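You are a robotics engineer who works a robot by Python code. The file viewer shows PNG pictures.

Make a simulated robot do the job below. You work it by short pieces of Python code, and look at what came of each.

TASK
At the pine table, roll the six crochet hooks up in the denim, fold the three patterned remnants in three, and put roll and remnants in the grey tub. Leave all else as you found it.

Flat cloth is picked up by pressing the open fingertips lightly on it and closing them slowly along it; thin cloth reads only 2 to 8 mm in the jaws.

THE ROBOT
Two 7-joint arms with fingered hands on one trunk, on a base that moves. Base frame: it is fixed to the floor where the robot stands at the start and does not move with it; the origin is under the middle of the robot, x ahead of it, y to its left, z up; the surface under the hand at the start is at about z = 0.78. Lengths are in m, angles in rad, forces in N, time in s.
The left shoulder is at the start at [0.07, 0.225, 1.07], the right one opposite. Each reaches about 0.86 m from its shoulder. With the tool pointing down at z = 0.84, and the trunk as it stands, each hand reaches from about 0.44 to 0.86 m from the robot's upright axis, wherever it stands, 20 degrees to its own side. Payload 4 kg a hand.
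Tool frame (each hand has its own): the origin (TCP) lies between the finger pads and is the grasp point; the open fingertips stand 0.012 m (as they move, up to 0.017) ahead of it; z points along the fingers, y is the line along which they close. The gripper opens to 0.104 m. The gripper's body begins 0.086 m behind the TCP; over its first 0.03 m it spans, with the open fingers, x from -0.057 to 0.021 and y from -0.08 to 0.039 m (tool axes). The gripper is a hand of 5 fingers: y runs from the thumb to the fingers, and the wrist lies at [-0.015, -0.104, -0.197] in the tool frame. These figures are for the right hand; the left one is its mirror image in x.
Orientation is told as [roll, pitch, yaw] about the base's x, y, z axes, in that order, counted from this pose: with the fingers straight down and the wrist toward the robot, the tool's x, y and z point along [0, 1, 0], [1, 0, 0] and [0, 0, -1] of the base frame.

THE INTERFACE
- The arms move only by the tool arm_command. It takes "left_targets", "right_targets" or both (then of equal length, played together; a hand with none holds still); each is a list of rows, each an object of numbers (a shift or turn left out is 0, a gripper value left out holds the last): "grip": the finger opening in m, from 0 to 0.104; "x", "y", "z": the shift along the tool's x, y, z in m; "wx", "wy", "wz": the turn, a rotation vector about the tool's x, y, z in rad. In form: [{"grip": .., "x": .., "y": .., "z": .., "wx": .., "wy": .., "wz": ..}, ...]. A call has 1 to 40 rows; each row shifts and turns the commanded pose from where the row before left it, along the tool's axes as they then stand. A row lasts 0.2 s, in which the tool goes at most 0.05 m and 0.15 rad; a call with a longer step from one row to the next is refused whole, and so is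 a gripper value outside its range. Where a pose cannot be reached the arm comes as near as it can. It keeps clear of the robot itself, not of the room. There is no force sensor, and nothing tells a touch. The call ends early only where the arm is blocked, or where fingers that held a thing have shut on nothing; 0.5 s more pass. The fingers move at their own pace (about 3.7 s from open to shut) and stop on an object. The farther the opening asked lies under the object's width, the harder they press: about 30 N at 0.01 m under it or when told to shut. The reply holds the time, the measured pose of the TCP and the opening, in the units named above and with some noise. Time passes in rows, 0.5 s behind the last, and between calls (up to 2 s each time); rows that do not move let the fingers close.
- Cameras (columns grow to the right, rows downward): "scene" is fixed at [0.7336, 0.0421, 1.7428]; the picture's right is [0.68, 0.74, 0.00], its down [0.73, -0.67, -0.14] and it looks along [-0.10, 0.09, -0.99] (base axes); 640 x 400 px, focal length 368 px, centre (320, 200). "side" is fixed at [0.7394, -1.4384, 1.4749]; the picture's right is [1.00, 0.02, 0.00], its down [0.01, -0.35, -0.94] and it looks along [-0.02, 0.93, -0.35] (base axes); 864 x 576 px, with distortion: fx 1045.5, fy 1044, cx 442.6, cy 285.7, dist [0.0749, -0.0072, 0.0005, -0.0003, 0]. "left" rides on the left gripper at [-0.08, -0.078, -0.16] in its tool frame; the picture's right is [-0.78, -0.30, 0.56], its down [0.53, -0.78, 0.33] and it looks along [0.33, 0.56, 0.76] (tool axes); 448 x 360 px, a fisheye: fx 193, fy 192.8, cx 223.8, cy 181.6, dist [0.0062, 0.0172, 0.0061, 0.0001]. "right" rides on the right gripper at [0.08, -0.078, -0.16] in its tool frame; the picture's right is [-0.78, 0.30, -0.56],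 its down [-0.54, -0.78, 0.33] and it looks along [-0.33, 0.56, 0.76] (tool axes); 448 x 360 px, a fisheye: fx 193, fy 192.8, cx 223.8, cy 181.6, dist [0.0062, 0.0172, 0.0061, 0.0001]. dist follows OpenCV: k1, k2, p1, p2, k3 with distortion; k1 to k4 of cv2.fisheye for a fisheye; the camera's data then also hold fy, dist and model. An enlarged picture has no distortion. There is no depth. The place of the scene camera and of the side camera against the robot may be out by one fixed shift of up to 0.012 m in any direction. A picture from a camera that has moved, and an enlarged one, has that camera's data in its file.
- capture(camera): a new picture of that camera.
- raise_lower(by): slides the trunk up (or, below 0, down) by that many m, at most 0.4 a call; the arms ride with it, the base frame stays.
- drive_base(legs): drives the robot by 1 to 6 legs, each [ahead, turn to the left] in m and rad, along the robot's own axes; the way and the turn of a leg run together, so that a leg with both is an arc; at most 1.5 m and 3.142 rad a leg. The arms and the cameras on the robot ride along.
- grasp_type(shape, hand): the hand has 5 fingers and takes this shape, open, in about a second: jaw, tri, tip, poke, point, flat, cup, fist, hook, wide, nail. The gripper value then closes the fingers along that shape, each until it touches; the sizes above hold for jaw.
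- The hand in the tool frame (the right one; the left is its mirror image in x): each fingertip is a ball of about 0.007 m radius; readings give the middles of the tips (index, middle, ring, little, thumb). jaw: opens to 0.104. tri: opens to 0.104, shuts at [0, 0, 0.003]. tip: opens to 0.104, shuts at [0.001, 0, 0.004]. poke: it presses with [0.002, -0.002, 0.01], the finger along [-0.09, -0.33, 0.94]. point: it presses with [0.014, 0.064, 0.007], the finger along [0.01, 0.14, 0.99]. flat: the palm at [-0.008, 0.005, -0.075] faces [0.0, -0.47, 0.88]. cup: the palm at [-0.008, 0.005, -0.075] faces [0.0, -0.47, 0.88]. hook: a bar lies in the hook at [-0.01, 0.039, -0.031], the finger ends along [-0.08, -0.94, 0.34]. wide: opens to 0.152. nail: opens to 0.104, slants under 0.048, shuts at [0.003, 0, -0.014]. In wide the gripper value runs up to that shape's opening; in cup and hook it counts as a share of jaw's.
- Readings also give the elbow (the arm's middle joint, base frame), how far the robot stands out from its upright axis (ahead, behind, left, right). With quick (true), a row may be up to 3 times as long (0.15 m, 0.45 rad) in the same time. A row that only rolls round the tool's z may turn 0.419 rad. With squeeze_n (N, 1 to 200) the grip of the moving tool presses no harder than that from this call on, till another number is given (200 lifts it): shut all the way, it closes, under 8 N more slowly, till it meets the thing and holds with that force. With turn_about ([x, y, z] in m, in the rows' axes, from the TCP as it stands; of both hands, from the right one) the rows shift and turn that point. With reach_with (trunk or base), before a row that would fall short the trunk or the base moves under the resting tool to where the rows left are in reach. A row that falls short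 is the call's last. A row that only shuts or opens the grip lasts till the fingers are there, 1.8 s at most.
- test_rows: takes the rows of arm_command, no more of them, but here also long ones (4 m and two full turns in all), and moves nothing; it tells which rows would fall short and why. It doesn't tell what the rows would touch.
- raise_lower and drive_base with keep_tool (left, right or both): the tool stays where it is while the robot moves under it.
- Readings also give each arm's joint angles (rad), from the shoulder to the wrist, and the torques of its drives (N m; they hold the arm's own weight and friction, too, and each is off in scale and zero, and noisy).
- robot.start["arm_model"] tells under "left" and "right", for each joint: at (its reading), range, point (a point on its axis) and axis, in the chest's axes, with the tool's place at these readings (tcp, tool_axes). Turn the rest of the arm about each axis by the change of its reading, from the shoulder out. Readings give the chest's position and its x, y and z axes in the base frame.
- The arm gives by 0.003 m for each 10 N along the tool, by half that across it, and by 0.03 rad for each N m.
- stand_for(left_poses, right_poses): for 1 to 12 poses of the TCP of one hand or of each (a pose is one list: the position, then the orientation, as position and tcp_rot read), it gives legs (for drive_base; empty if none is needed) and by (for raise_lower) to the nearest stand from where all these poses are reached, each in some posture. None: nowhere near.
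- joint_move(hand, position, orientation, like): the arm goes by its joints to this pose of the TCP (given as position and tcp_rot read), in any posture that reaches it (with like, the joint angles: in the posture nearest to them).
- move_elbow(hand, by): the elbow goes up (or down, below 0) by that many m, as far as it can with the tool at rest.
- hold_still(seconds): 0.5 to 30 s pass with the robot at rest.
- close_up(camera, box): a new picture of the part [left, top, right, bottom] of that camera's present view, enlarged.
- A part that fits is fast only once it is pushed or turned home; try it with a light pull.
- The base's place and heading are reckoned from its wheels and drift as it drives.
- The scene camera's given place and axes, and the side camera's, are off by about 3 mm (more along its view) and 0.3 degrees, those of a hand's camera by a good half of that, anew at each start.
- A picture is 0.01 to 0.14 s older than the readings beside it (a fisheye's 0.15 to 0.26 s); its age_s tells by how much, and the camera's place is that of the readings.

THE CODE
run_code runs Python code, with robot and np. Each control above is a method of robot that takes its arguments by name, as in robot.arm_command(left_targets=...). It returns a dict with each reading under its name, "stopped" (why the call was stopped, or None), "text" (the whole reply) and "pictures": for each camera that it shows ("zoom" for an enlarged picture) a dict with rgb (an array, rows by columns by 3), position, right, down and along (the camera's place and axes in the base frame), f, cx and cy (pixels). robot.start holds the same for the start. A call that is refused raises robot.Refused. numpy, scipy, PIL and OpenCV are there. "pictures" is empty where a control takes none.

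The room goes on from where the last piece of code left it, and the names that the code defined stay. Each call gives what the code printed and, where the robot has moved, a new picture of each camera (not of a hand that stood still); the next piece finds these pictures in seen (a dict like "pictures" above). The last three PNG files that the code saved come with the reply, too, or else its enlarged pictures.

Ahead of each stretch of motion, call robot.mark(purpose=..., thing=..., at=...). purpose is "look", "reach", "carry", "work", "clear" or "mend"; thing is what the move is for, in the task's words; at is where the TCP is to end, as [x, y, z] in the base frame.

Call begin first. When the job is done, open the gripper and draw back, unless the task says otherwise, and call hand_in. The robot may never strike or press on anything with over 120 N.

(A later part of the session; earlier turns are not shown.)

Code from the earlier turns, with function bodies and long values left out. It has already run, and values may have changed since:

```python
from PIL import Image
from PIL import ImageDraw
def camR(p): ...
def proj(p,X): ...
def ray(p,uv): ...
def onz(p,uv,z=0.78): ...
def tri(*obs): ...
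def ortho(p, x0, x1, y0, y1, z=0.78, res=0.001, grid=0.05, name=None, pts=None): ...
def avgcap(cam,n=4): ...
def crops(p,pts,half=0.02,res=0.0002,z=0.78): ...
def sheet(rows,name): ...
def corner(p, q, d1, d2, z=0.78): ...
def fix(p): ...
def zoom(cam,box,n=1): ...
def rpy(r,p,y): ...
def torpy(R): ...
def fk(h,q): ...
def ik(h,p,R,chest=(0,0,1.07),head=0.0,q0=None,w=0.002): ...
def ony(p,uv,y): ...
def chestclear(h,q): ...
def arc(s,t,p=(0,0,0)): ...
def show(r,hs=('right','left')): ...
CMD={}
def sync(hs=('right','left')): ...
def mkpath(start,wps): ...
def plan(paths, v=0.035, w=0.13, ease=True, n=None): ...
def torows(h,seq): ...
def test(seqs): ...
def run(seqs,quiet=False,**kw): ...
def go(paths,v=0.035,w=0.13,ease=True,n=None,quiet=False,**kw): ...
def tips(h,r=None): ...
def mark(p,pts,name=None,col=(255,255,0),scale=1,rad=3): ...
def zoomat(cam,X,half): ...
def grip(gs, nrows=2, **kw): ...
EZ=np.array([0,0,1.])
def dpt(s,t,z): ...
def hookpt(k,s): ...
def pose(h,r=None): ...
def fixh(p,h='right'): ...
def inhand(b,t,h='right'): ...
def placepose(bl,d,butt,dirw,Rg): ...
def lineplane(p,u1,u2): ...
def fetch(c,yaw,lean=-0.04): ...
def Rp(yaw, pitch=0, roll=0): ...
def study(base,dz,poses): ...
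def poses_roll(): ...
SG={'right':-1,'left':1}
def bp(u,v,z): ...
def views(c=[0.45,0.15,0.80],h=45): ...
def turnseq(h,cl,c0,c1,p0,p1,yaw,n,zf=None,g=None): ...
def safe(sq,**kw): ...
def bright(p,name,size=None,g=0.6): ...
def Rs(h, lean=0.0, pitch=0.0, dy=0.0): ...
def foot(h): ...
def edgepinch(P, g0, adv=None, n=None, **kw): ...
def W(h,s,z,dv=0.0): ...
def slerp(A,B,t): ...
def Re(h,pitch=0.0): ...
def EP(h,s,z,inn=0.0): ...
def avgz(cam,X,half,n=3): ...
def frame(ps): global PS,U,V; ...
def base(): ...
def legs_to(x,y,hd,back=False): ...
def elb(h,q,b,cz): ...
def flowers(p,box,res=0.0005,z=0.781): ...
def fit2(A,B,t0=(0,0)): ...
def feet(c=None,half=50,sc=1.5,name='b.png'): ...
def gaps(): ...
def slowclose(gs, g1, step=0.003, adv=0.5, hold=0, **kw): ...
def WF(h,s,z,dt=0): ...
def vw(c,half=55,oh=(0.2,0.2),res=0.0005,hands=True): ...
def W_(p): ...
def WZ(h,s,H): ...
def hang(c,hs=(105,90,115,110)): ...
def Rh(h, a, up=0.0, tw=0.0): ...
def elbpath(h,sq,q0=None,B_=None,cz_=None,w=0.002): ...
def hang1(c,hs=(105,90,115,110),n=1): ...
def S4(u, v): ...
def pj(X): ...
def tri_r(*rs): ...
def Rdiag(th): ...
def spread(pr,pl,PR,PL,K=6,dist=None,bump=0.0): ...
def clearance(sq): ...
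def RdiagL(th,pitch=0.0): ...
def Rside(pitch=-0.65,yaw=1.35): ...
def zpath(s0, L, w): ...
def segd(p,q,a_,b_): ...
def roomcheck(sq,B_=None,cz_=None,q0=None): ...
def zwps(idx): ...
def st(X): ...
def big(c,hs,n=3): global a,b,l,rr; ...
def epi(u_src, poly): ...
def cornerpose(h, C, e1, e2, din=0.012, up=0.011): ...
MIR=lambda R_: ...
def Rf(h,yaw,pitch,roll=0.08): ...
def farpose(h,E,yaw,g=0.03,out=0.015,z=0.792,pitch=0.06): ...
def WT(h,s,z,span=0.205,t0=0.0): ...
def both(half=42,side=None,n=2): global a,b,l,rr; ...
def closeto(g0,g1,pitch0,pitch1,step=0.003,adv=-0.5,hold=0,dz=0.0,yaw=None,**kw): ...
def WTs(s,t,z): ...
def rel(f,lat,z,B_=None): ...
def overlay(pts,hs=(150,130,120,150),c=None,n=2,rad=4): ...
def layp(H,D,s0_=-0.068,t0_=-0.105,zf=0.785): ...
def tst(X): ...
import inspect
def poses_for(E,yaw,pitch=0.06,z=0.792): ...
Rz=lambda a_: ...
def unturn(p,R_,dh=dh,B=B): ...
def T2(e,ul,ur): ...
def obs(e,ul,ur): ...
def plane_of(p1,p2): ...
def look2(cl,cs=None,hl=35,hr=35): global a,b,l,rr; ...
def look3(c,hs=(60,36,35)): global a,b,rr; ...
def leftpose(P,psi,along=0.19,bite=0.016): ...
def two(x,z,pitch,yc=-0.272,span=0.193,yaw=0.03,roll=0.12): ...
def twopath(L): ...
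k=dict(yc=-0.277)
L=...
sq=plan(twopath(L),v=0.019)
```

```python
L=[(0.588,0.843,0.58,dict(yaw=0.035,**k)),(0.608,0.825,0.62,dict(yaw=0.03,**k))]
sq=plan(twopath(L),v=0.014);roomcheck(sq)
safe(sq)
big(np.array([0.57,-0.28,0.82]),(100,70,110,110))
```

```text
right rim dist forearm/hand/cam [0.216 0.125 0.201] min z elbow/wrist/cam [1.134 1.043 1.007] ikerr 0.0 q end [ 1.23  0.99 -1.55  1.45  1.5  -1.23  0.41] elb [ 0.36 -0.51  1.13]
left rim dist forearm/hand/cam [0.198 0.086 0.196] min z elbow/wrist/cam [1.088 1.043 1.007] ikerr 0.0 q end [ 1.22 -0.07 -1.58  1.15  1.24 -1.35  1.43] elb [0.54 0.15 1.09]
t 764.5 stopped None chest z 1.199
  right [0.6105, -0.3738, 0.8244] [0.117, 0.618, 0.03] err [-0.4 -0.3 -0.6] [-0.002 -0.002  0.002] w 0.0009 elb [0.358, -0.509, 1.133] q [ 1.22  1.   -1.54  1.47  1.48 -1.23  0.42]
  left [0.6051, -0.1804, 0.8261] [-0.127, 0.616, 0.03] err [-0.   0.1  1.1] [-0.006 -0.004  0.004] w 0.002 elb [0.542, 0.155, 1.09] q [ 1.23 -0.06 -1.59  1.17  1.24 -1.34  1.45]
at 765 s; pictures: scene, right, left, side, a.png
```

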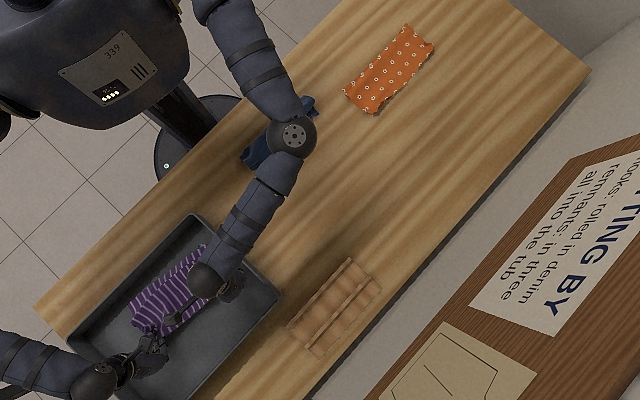

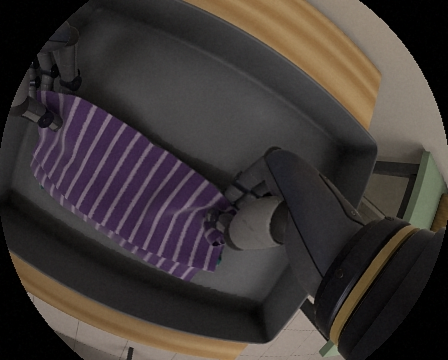

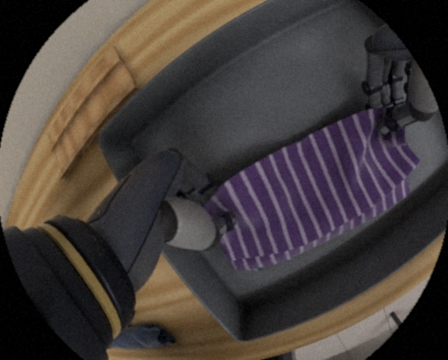

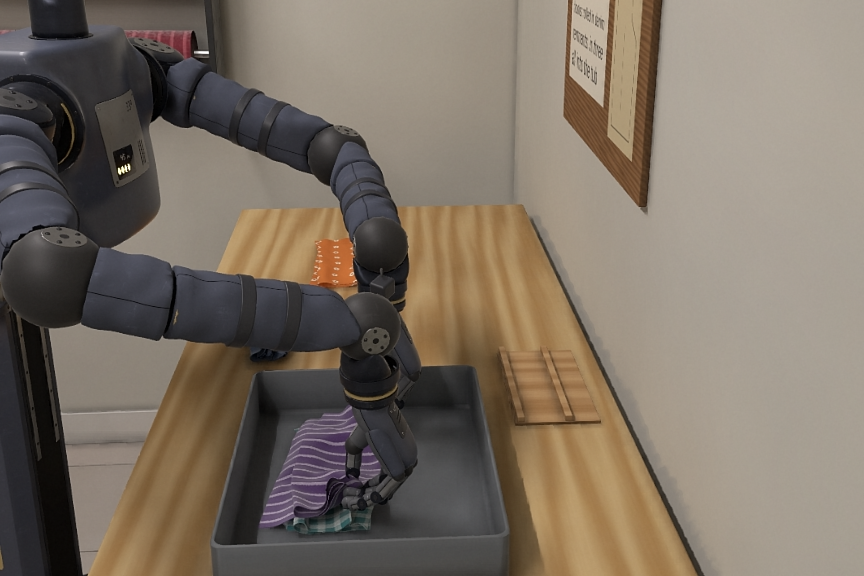

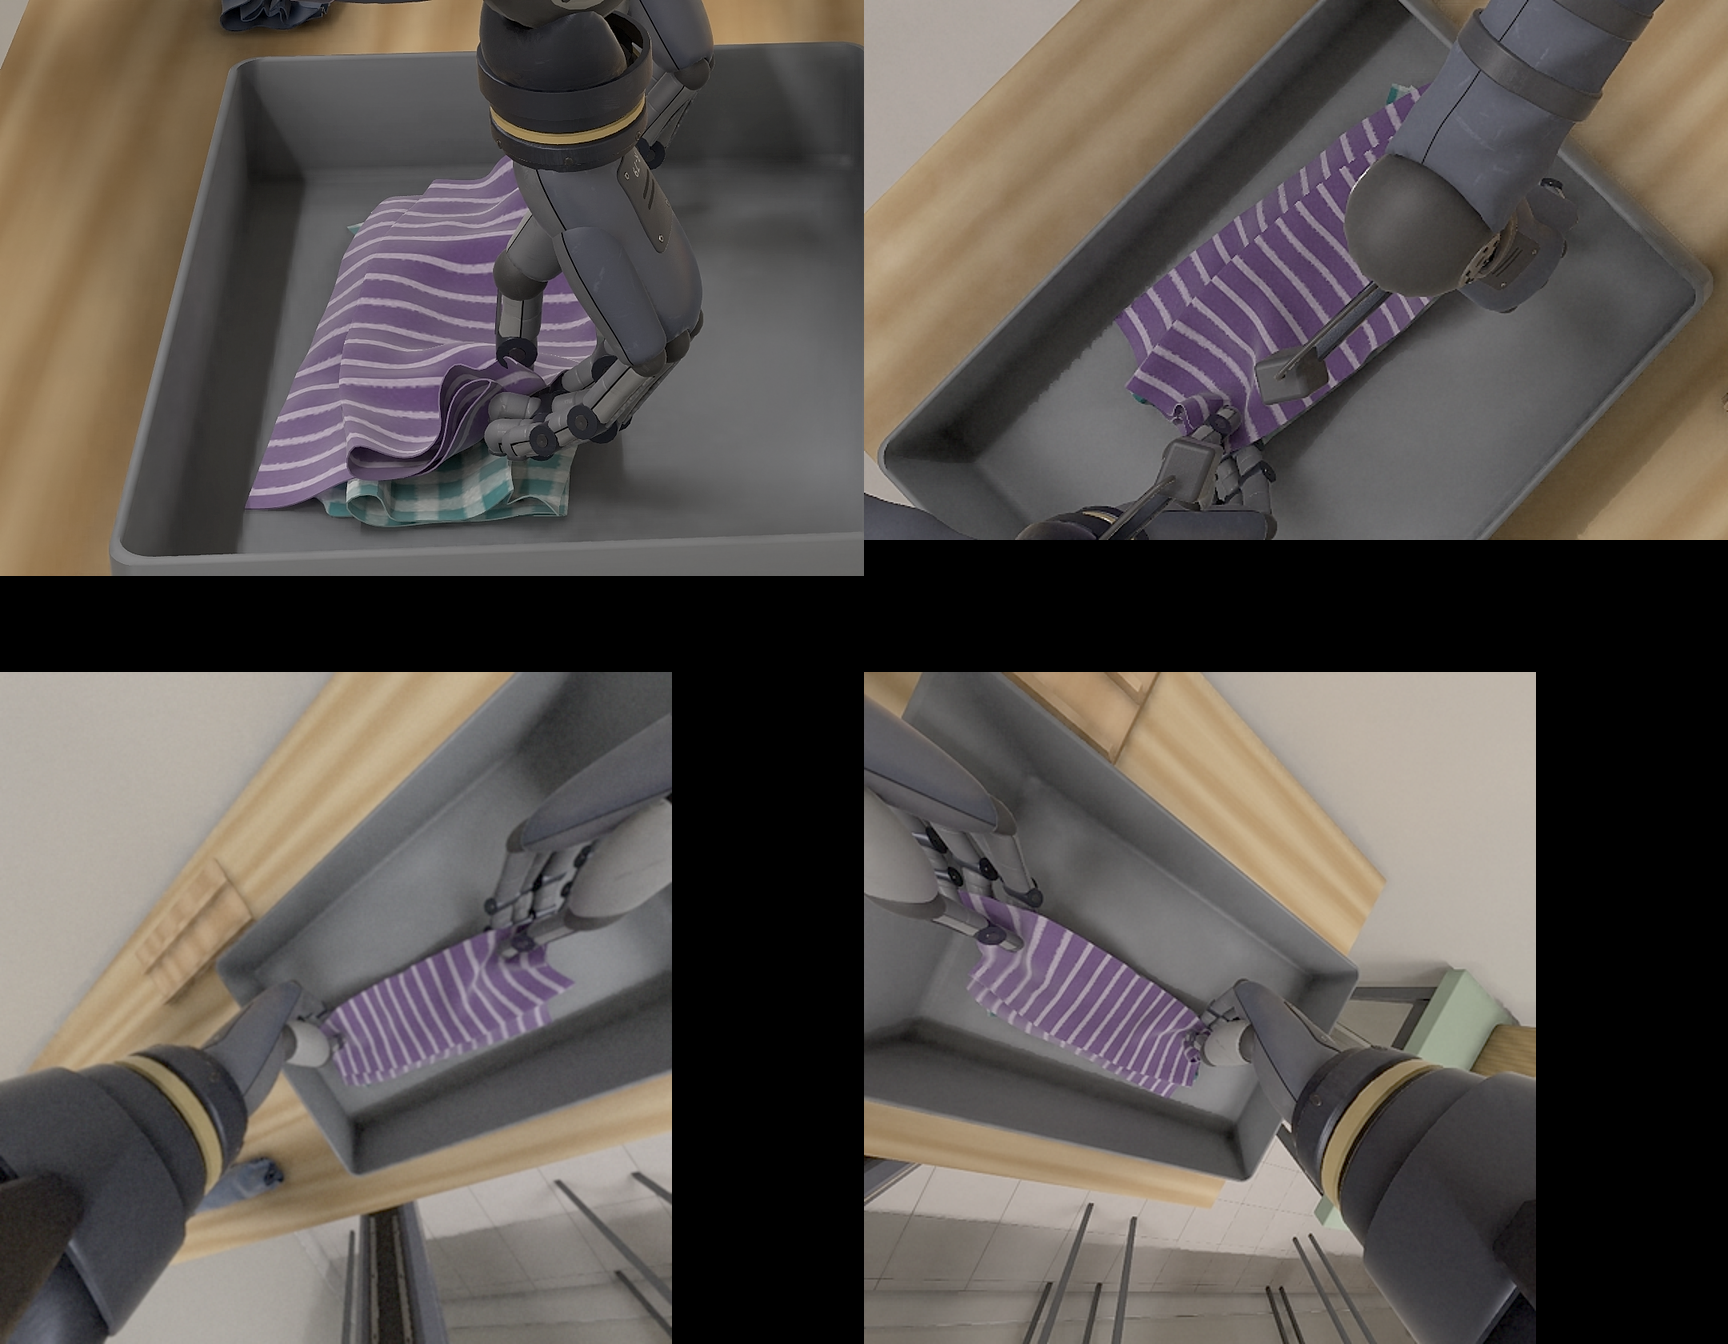

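```python
def release(ex={'right':0.010,'left':0.004},yaw=0.03,up=0.075):
    d=np.array([np.cos(yaw),np.sin(yaw),0]);seq={}
    for h in SG:
        p0,R_=CMD[h];p1=p0+d*ex[h]
        seq[h]=[(p0+d*ex[h]*0.5,R_,None),(p1,R_,None)]+[(p1+d*f+EZ*z,R_,g) for f,z,g in((0.002,0.002,0.014),(0.005,0.005,0.03),(0.009,0.007,0.03),(0.014,0.008,0.03),(0.020,0.009,0.03),(0.028,0.011,0.03),(0.037,0.016,0.03),(0.044,0.03,0.03),(0.047,0.053,0.03),(0.047,up,0.03))]
    return seq
seq=release()
robot.mark(purpose='clear',thing='purple patterned remnant',at=[float(x) for x in seq['right'][-1][0]])
safe(seq)
big(np.array([0.57,-0.28,0.81]),(100,70,90,90))
```

```text
t 767.6 stopped None chest z 1.2005
  right [0.6675, -0.3729, 0.8999] [0.117, 0.616, 0.03] err [-0.4 -1.2 -0.1] [-0.002 -0.004  0.002] w 0.0302 elb [0.397, -0.488, 1.156] q [ 1.36  0.88 -1.49  1.29  1.55 -1.4   0.35]
  left [0.6568, -0.1788, 0.9005] [-0.127, 0.616, 0.03] err [0.7 0.2 0.5] [-0.006 -0.004  0.004] w 0.0319 elb [0.55, 0.143, 1.13] q [ 1.35 -0.09 -1.48  1.03  1.32 -1.45  1.3 ]
at 768 s; pictures: scene, right, left, side, a.png
```

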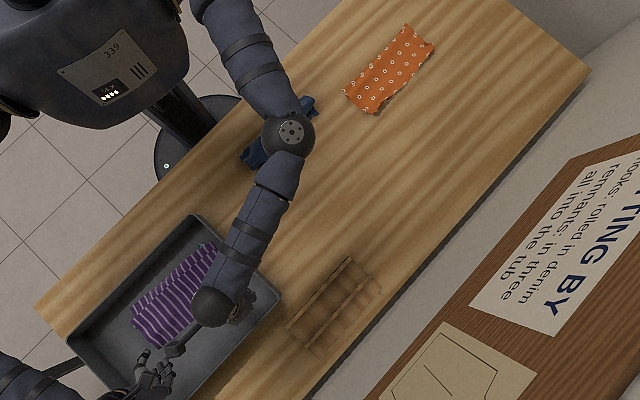

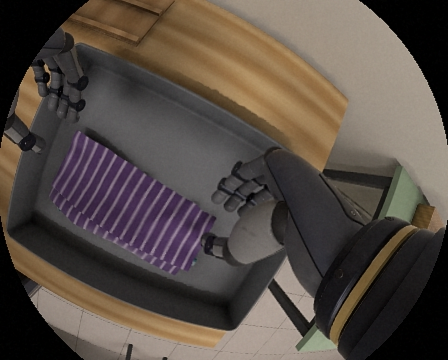

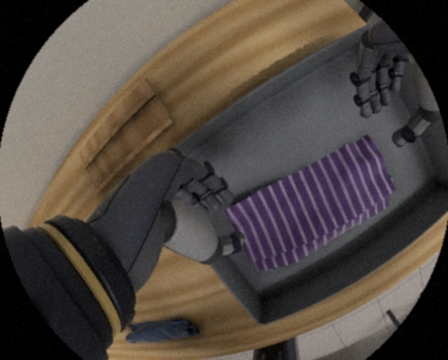

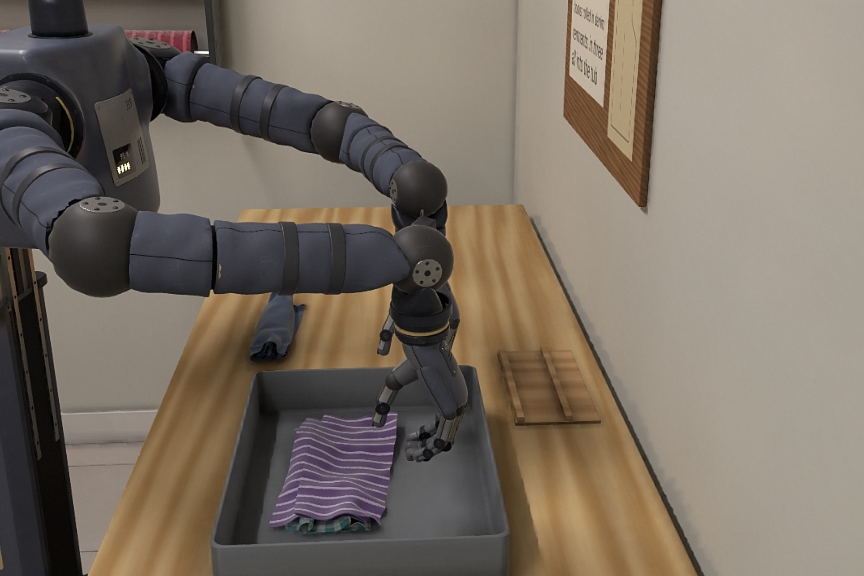

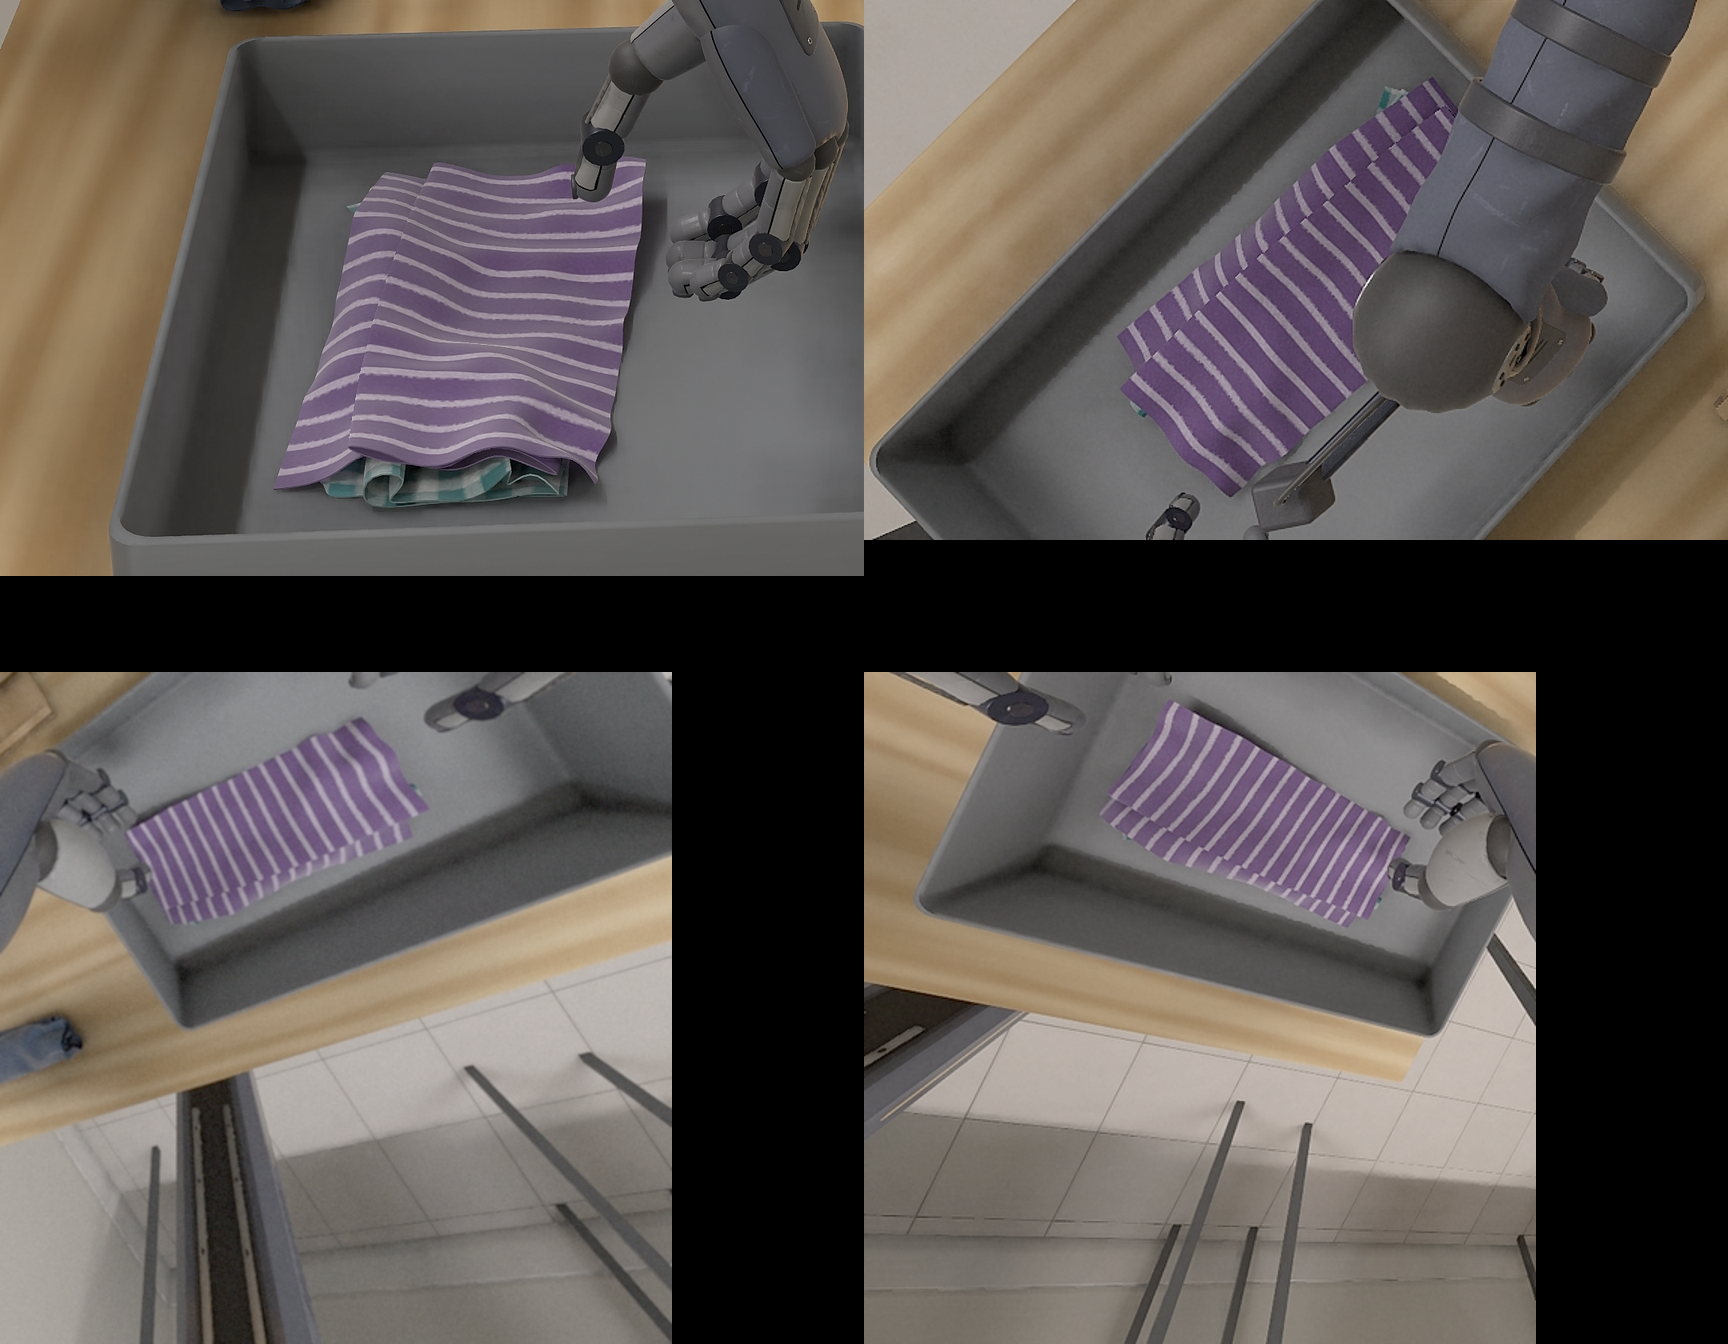

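```python
c=np.array([0.58,-0.275,0.80])
zl=avgz('left',c,70,4);zr=fixh(avgz('right',c,70,4));za=W_(avgz('side',np.array([0.58,-0.39,0.8]),62,4))
I1=ortho(zl,0.47,0.69,-0.44,-0.11,z=0.803,res=0.0004,grid=0.02);I2=ortho(zr,0.47,0.69,-0.44,-0.11,z=0.803,res=0.0004,grid=0.02)
sheet([[I1,I2],[bright(za,None,(1296,864),0.65)]],'a.png')
```

```text
at 768 s; pictures: none, as the robot has not moved
```

View a.png

```text
The path a.png is not an absolute path, it should start with `/`. Maybe you meant /a.png?
```

```python
import os;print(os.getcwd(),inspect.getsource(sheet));Image.open('a.png').save('b.png')
```

```text
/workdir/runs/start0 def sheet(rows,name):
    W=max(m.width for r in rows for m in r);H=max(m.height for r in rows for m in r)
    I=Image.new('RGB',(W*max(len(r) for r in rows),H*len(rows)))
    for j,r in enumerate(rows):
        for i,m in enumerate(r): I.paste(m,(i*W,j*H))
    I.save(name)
at 768 s; pictures: none, as the robot has not moved
```

```python
sheet([[I1,I2]],'a.png');bright(za,None,(1296,864),0.65).save('b.png')
```

```text
at 768 s; pictures: a.png, b.png
```

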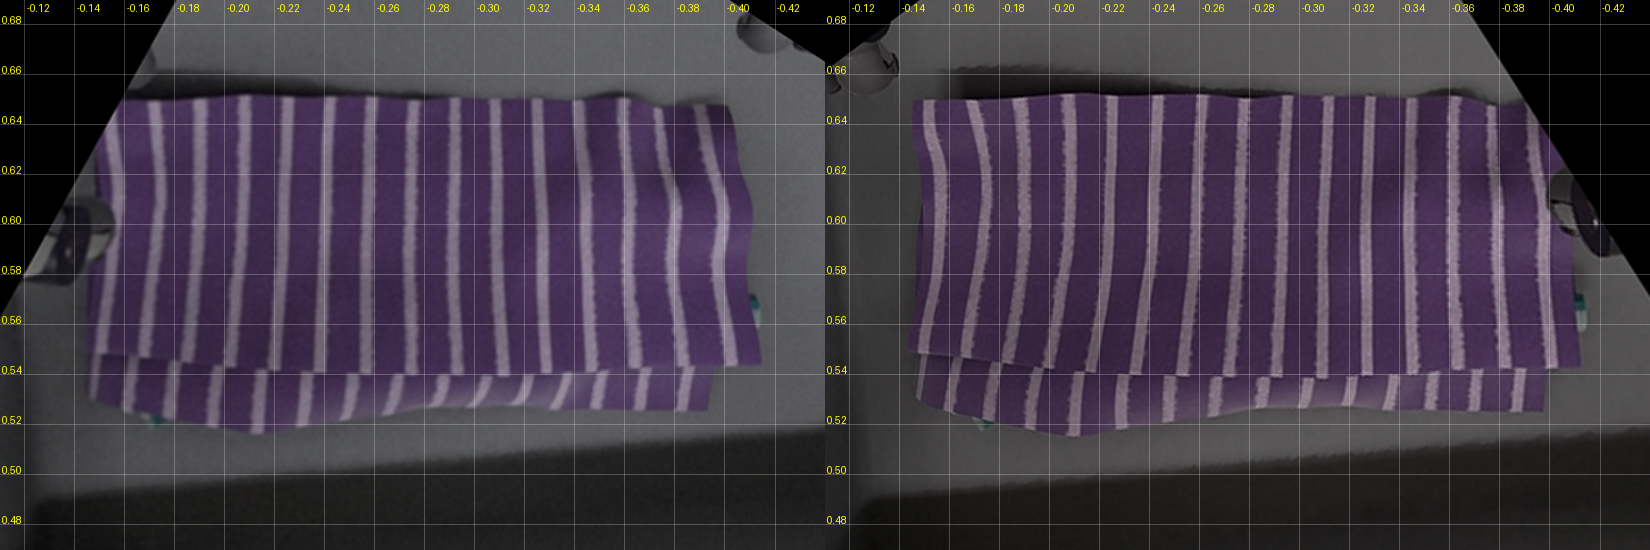

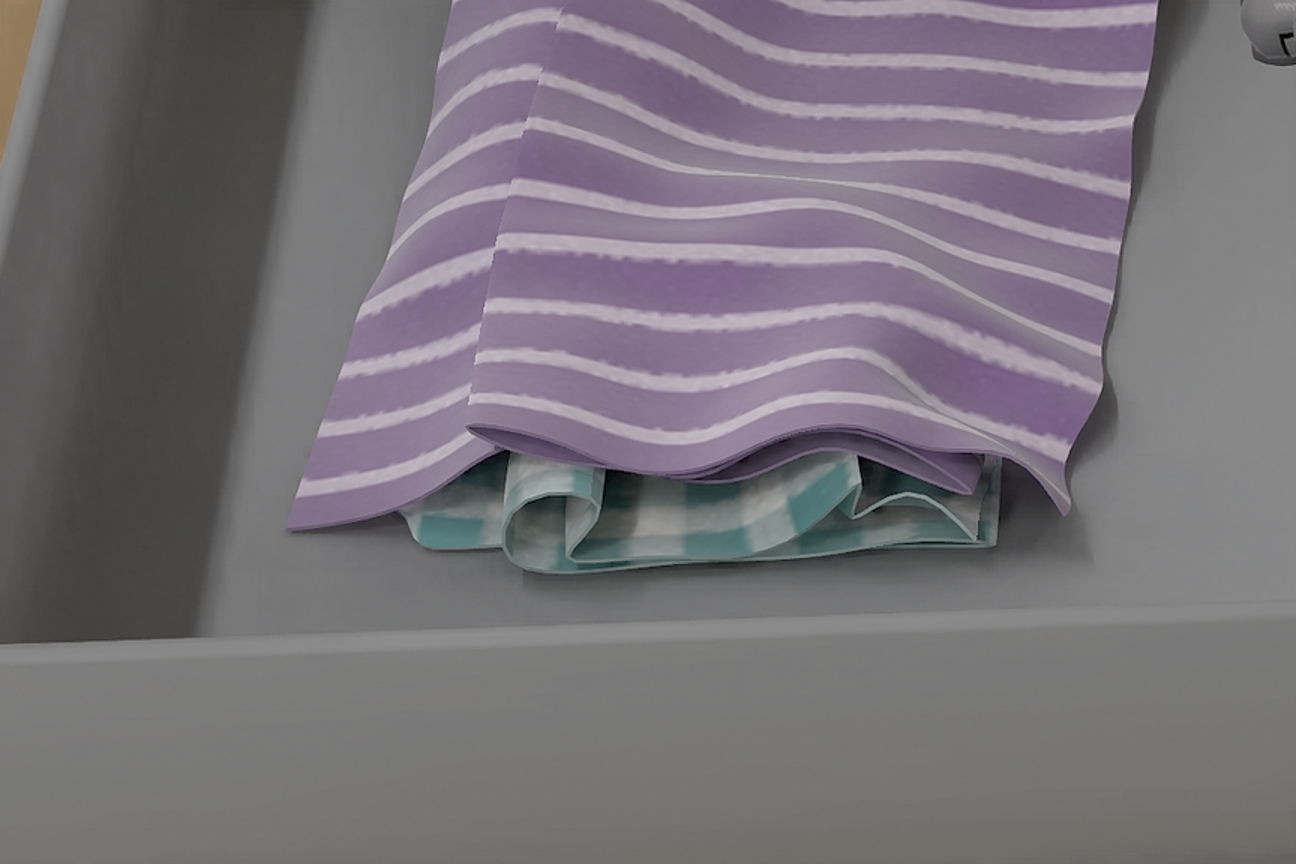

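```python
zb=W_(avgz('side',np.array([0.58,-0.27,0.8]),85,5))
I=bright(zb,None,(1296,864),0.65);D=ImageDraw.Draw(I)
ys=[-0.399,-0.381,-0.363,-0.345,-0.327,-0.31,-0.293,-0.275,-0.258,-0.241,-0.224,-0.206,-0.19,-0.173,-0.155]
for k_,y in enumerate(ys):
    for x in(0.545,0.56,0.58,0.60,0.62):
        u,v=proj(zb,np.array([x,y,0.803]))[0]*1.5
        D.ellipse([u-2,v-2,u+2,v+2],fill=(255,255,0) if k_%2 else (255,0,0))
    D.text((u+6,v-5),str(k_),fill=(255,255,255))
I.save('a.png');print((proj(zb,np.array([0.58,-0.3,0.813]))-proj(zb,np.array([0.58,-0.3,0.803])))*1.5)
```

```text
[[ -1.5379 -36.0312]]
at 768 s; pictures: a.png
```

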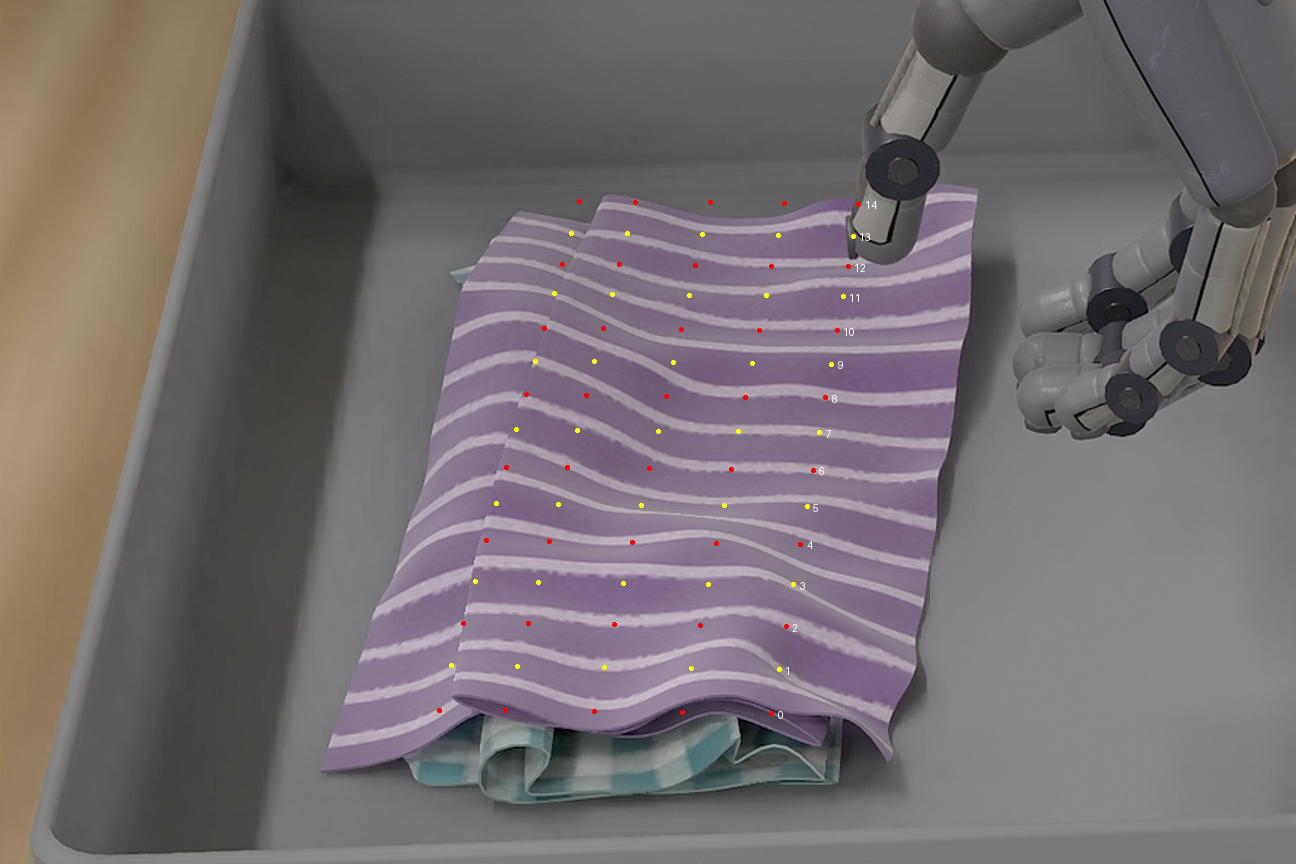

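```python
yy={'right':-0.372,'left':-0.187};z0={'right':0.8125,'left':0.8055};z1={'right':0.814,'left':0.8075}
Rs={h:Rf(h,0.02,0.15,0.11) for h in SG}
paths={h:[(np.array([0.60,yy[h],0.85]),slerp(CMD[h][1],Rs[h],0.8),0.0),(np.array([0.586,yy[h],z0[h]+0.012]),Rs[h],0.0),(np.array([0.583,yy[h],z0[h]]),Rs[h],0.0),(np.array([0.560,yy[h],z1[h]]),Rs[h],0.0)] for h in SG}
sq=plan(paths,v=[0.02,0.012,0.007,0.005]);print(len(sq['right']));roomcheck(sq);print(clearance(sq).min())
robot.mark(purpose='mend',thing='purple patterned remnant',at=[0.56,-0.372,0.814])
safe(sq)
c=np.array([0.58,-0.275,0.80])
zl=avgz('left',c,85,3);zr=fixh(avgz('right',c,85,3));za=W_(avgz('side',np.array([0.58,-0.39,0.8]),62,3))
I1=ortho(zl,0.47,0.69,-0.44,-0.11,z=0.803,res=0.0004,grid=0.02);I2=ortho(zr,0.47,0.69,-0.44,-0.11,z=0.803,res=0.0004,grid=0.02)
sheet([[I1,I2]],'a.png');bright(za,None,(1296,864),0.65).save('b.png')
```

```text
15
right rim dist forearm/hand/cam [0.171 0.1   0.146] min z elbow/wrist/cam [1.149 1.02  0.99 ] ikerr 0.0 q end [ 1.04  1.36 -1.57  1.97  0.95 -0.69  0.8 ] elb [ 0.24 -0.55  1.16]
left rim dist forearm/hand/cam [0.167 0.08  0.142] min z elbow/wrist/cam [1.084 1.013 0.983] ikerr 0.0 q end [ 1.22 -0.09 -1.81  1.55  0.71 -1.43  1.95] elb [0.54 0.15 1.08]
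0.062
t 771.1 stopped None chest z 1.1992
  right [0.5598, -0.3724, 0.8136] [0.11, 0.154, 0.017] err [-0.2 -0.4 -0.4] [-0.     0.004 -0.003] w 0.0 elb [0.245, -0.552, 1.155] q [ 1.03  1.36 -1.56  1.98  0.95 -0.7   0.81]
  left [0.5601, -0.1866, 0.8085] [-0.11, 0.154, 0.021] err [0.1 0.4 1. ] [-0.     0.004  0.001] w 0.0 elb [0.517, 0.157, 1.036] q [ 1.05 -0.06 -1.63  1.56  0.55 -1.54  1.81]
at 771 s; pictures: scene, right, left, side, a.png, b.png
```

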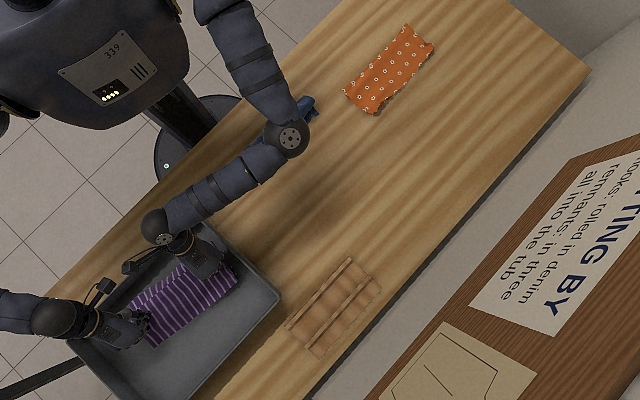

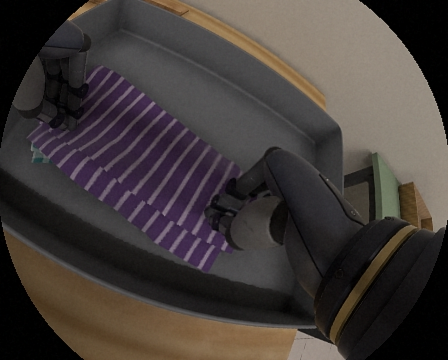

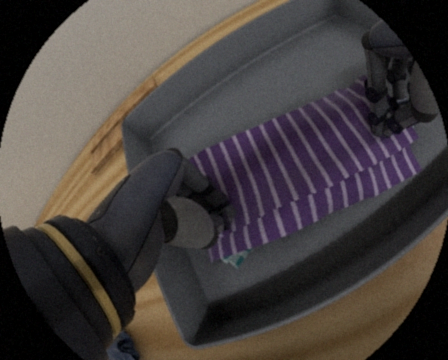

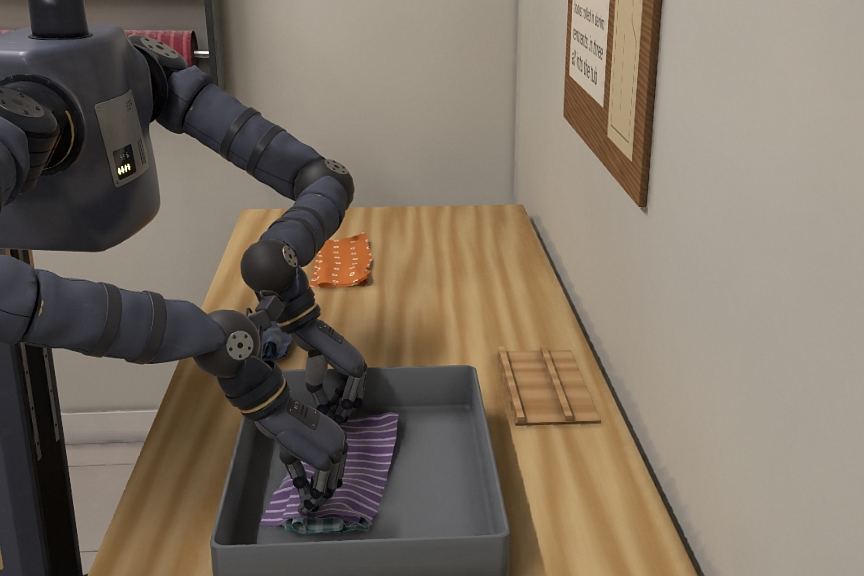

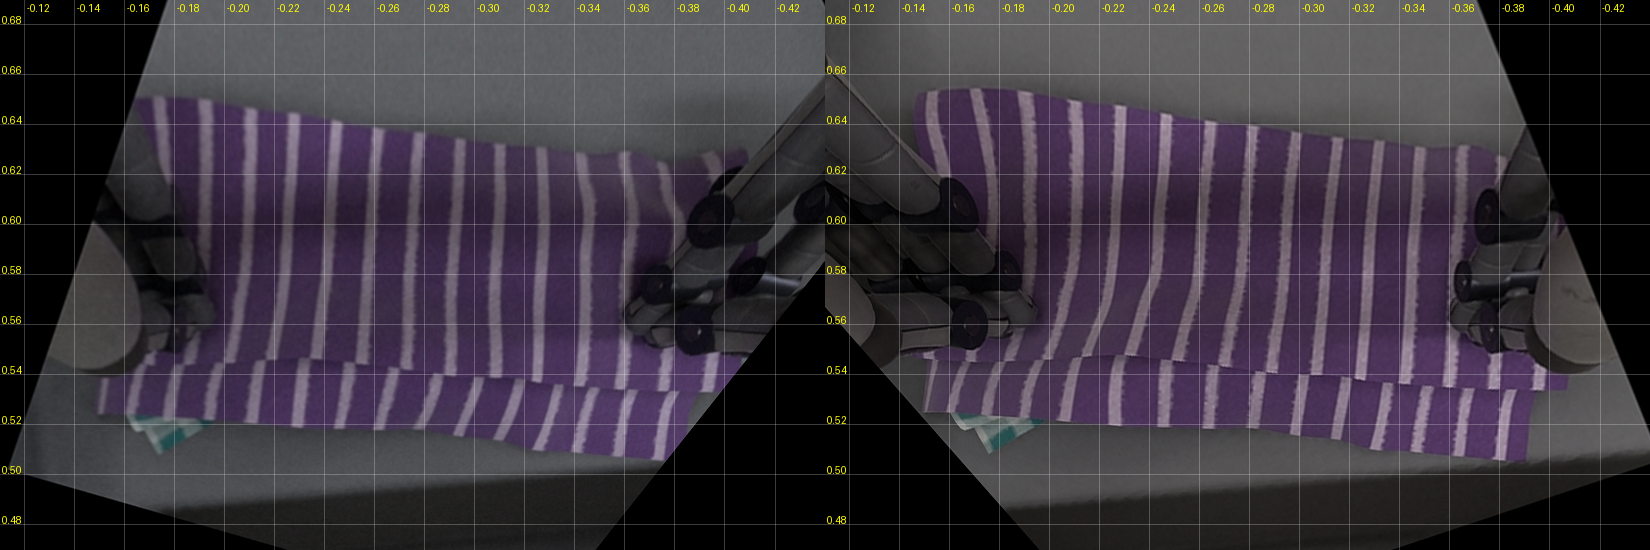

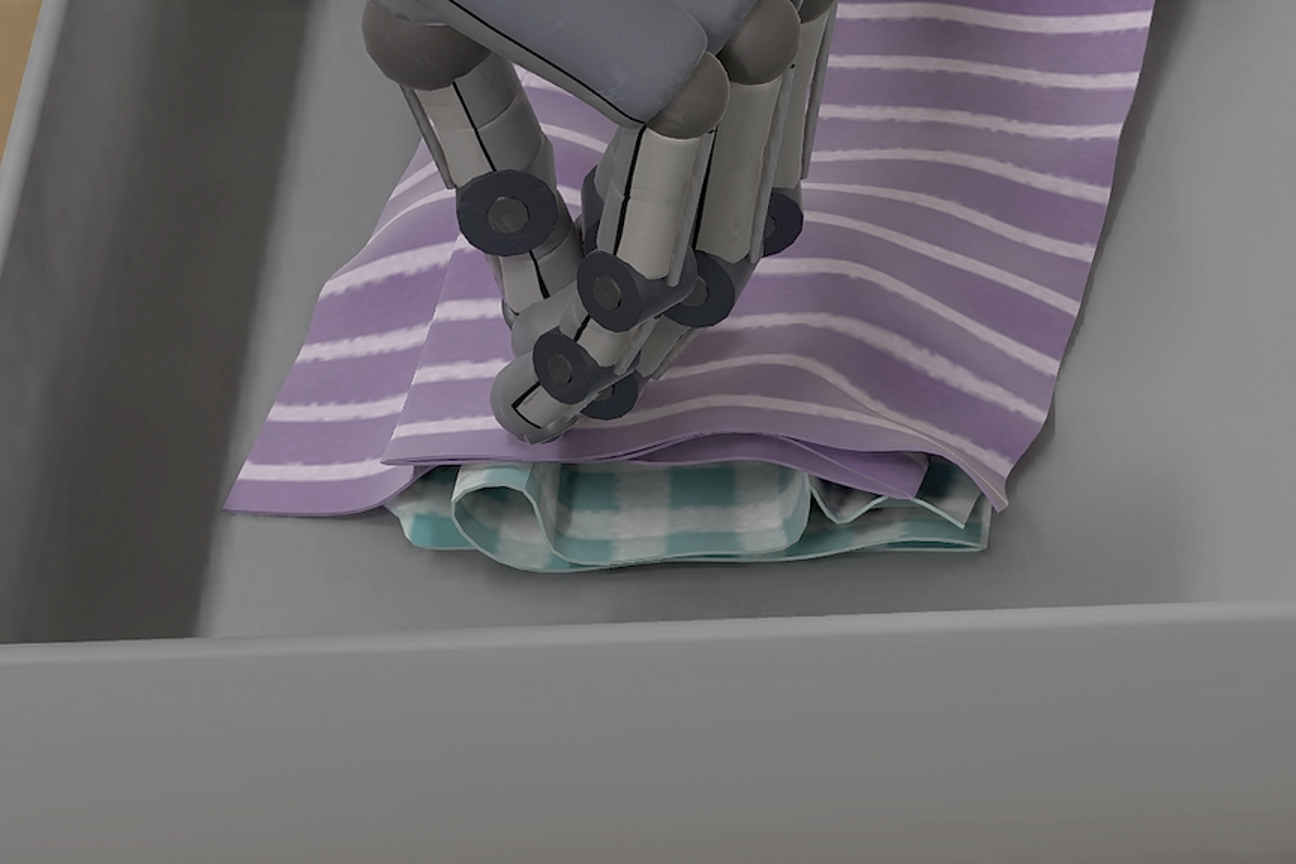

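```python
pr=CMD['right'][0];pl=CMD['left'][0]
Rn={h:Rf(h,0.0,0.3,0.11) for h in SG}
paths={'right':[(pr+[0.024,0,-0.001],Rs['right'],None),(pr+[0.028,0,0.014],Rs['right'],None),(np.array([0.635,-0.372,0.842]),Rn['right'],0.026)],
       'left':[(pl+[0.002,0,0.012],Rs['left'],None),(pl+[0.02,0,0.024],Rs['left'],None),(np.array([0.64,-0.18,0.842]),Rn['left'],0.026)]}
sq=plan(paths,v=[0.006,0.008,0.014]);print(len(sq['right']))
robot.mark(purpose='mend',thing='purple patterned remnant',at=[0.645,-0.372,0.80])
safe(sq)
def tubview(c=np.array([0.58,-0.275,0.80]),z=0.803,sc=np.array([0.60,-0.39,0.8]),hs=62,hh=85):
    global zl,zr,za
    zl=avgz('left',c,hh,3);zr=fixh(avgz('right',c,hh,3));za=W_(avgz('side',sc,hs,3))
    I1=ortho(zl,0.47,0.71,-0.44,-0.11,z=z,res=0.0004,grid=0.02);I2=ortho(zr,0.47,0.71,-0.44,-0.11,z=z,res=0.0004,grid=0.02)
    sheet([[bright(dict(rgb=np.array(I1)),None,I1.size,0.7),bright(dict(rgb=np.array(I2)),None,I2.size,0.7)]],'a.png');bright(za,None,(1296,864),0.65).save('b.png')
tubview(z=0.797)
```

```text
13
t 774.3 stopped None chest z 1.2005
  right [0.6346, -0.3725, 0.8423] [0.108, 0.302, 0.0] err [-0.4 -0.5  0.3] [-0.002  0.002  0.001] w 0.0261 elb [0.32, -0.53, 1.145] q [ 1.21  1.13 -1.53  1.68  1.28 -0.96  0.58]
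  left [0.6403, -0.1796, 0.8435] [-0.113, 0.293, 0.0] err [0.3 0.4 1.5] [-0.003 -0.007  0.001] w 0.0258 elb [0.537, 0.162, 1.074] q [ 1.17 -0.04 -1.5   1.32  0.82 -1.41  1.52]
at 774 s; pictures: scene, right, left, side, a.png, b.png
```

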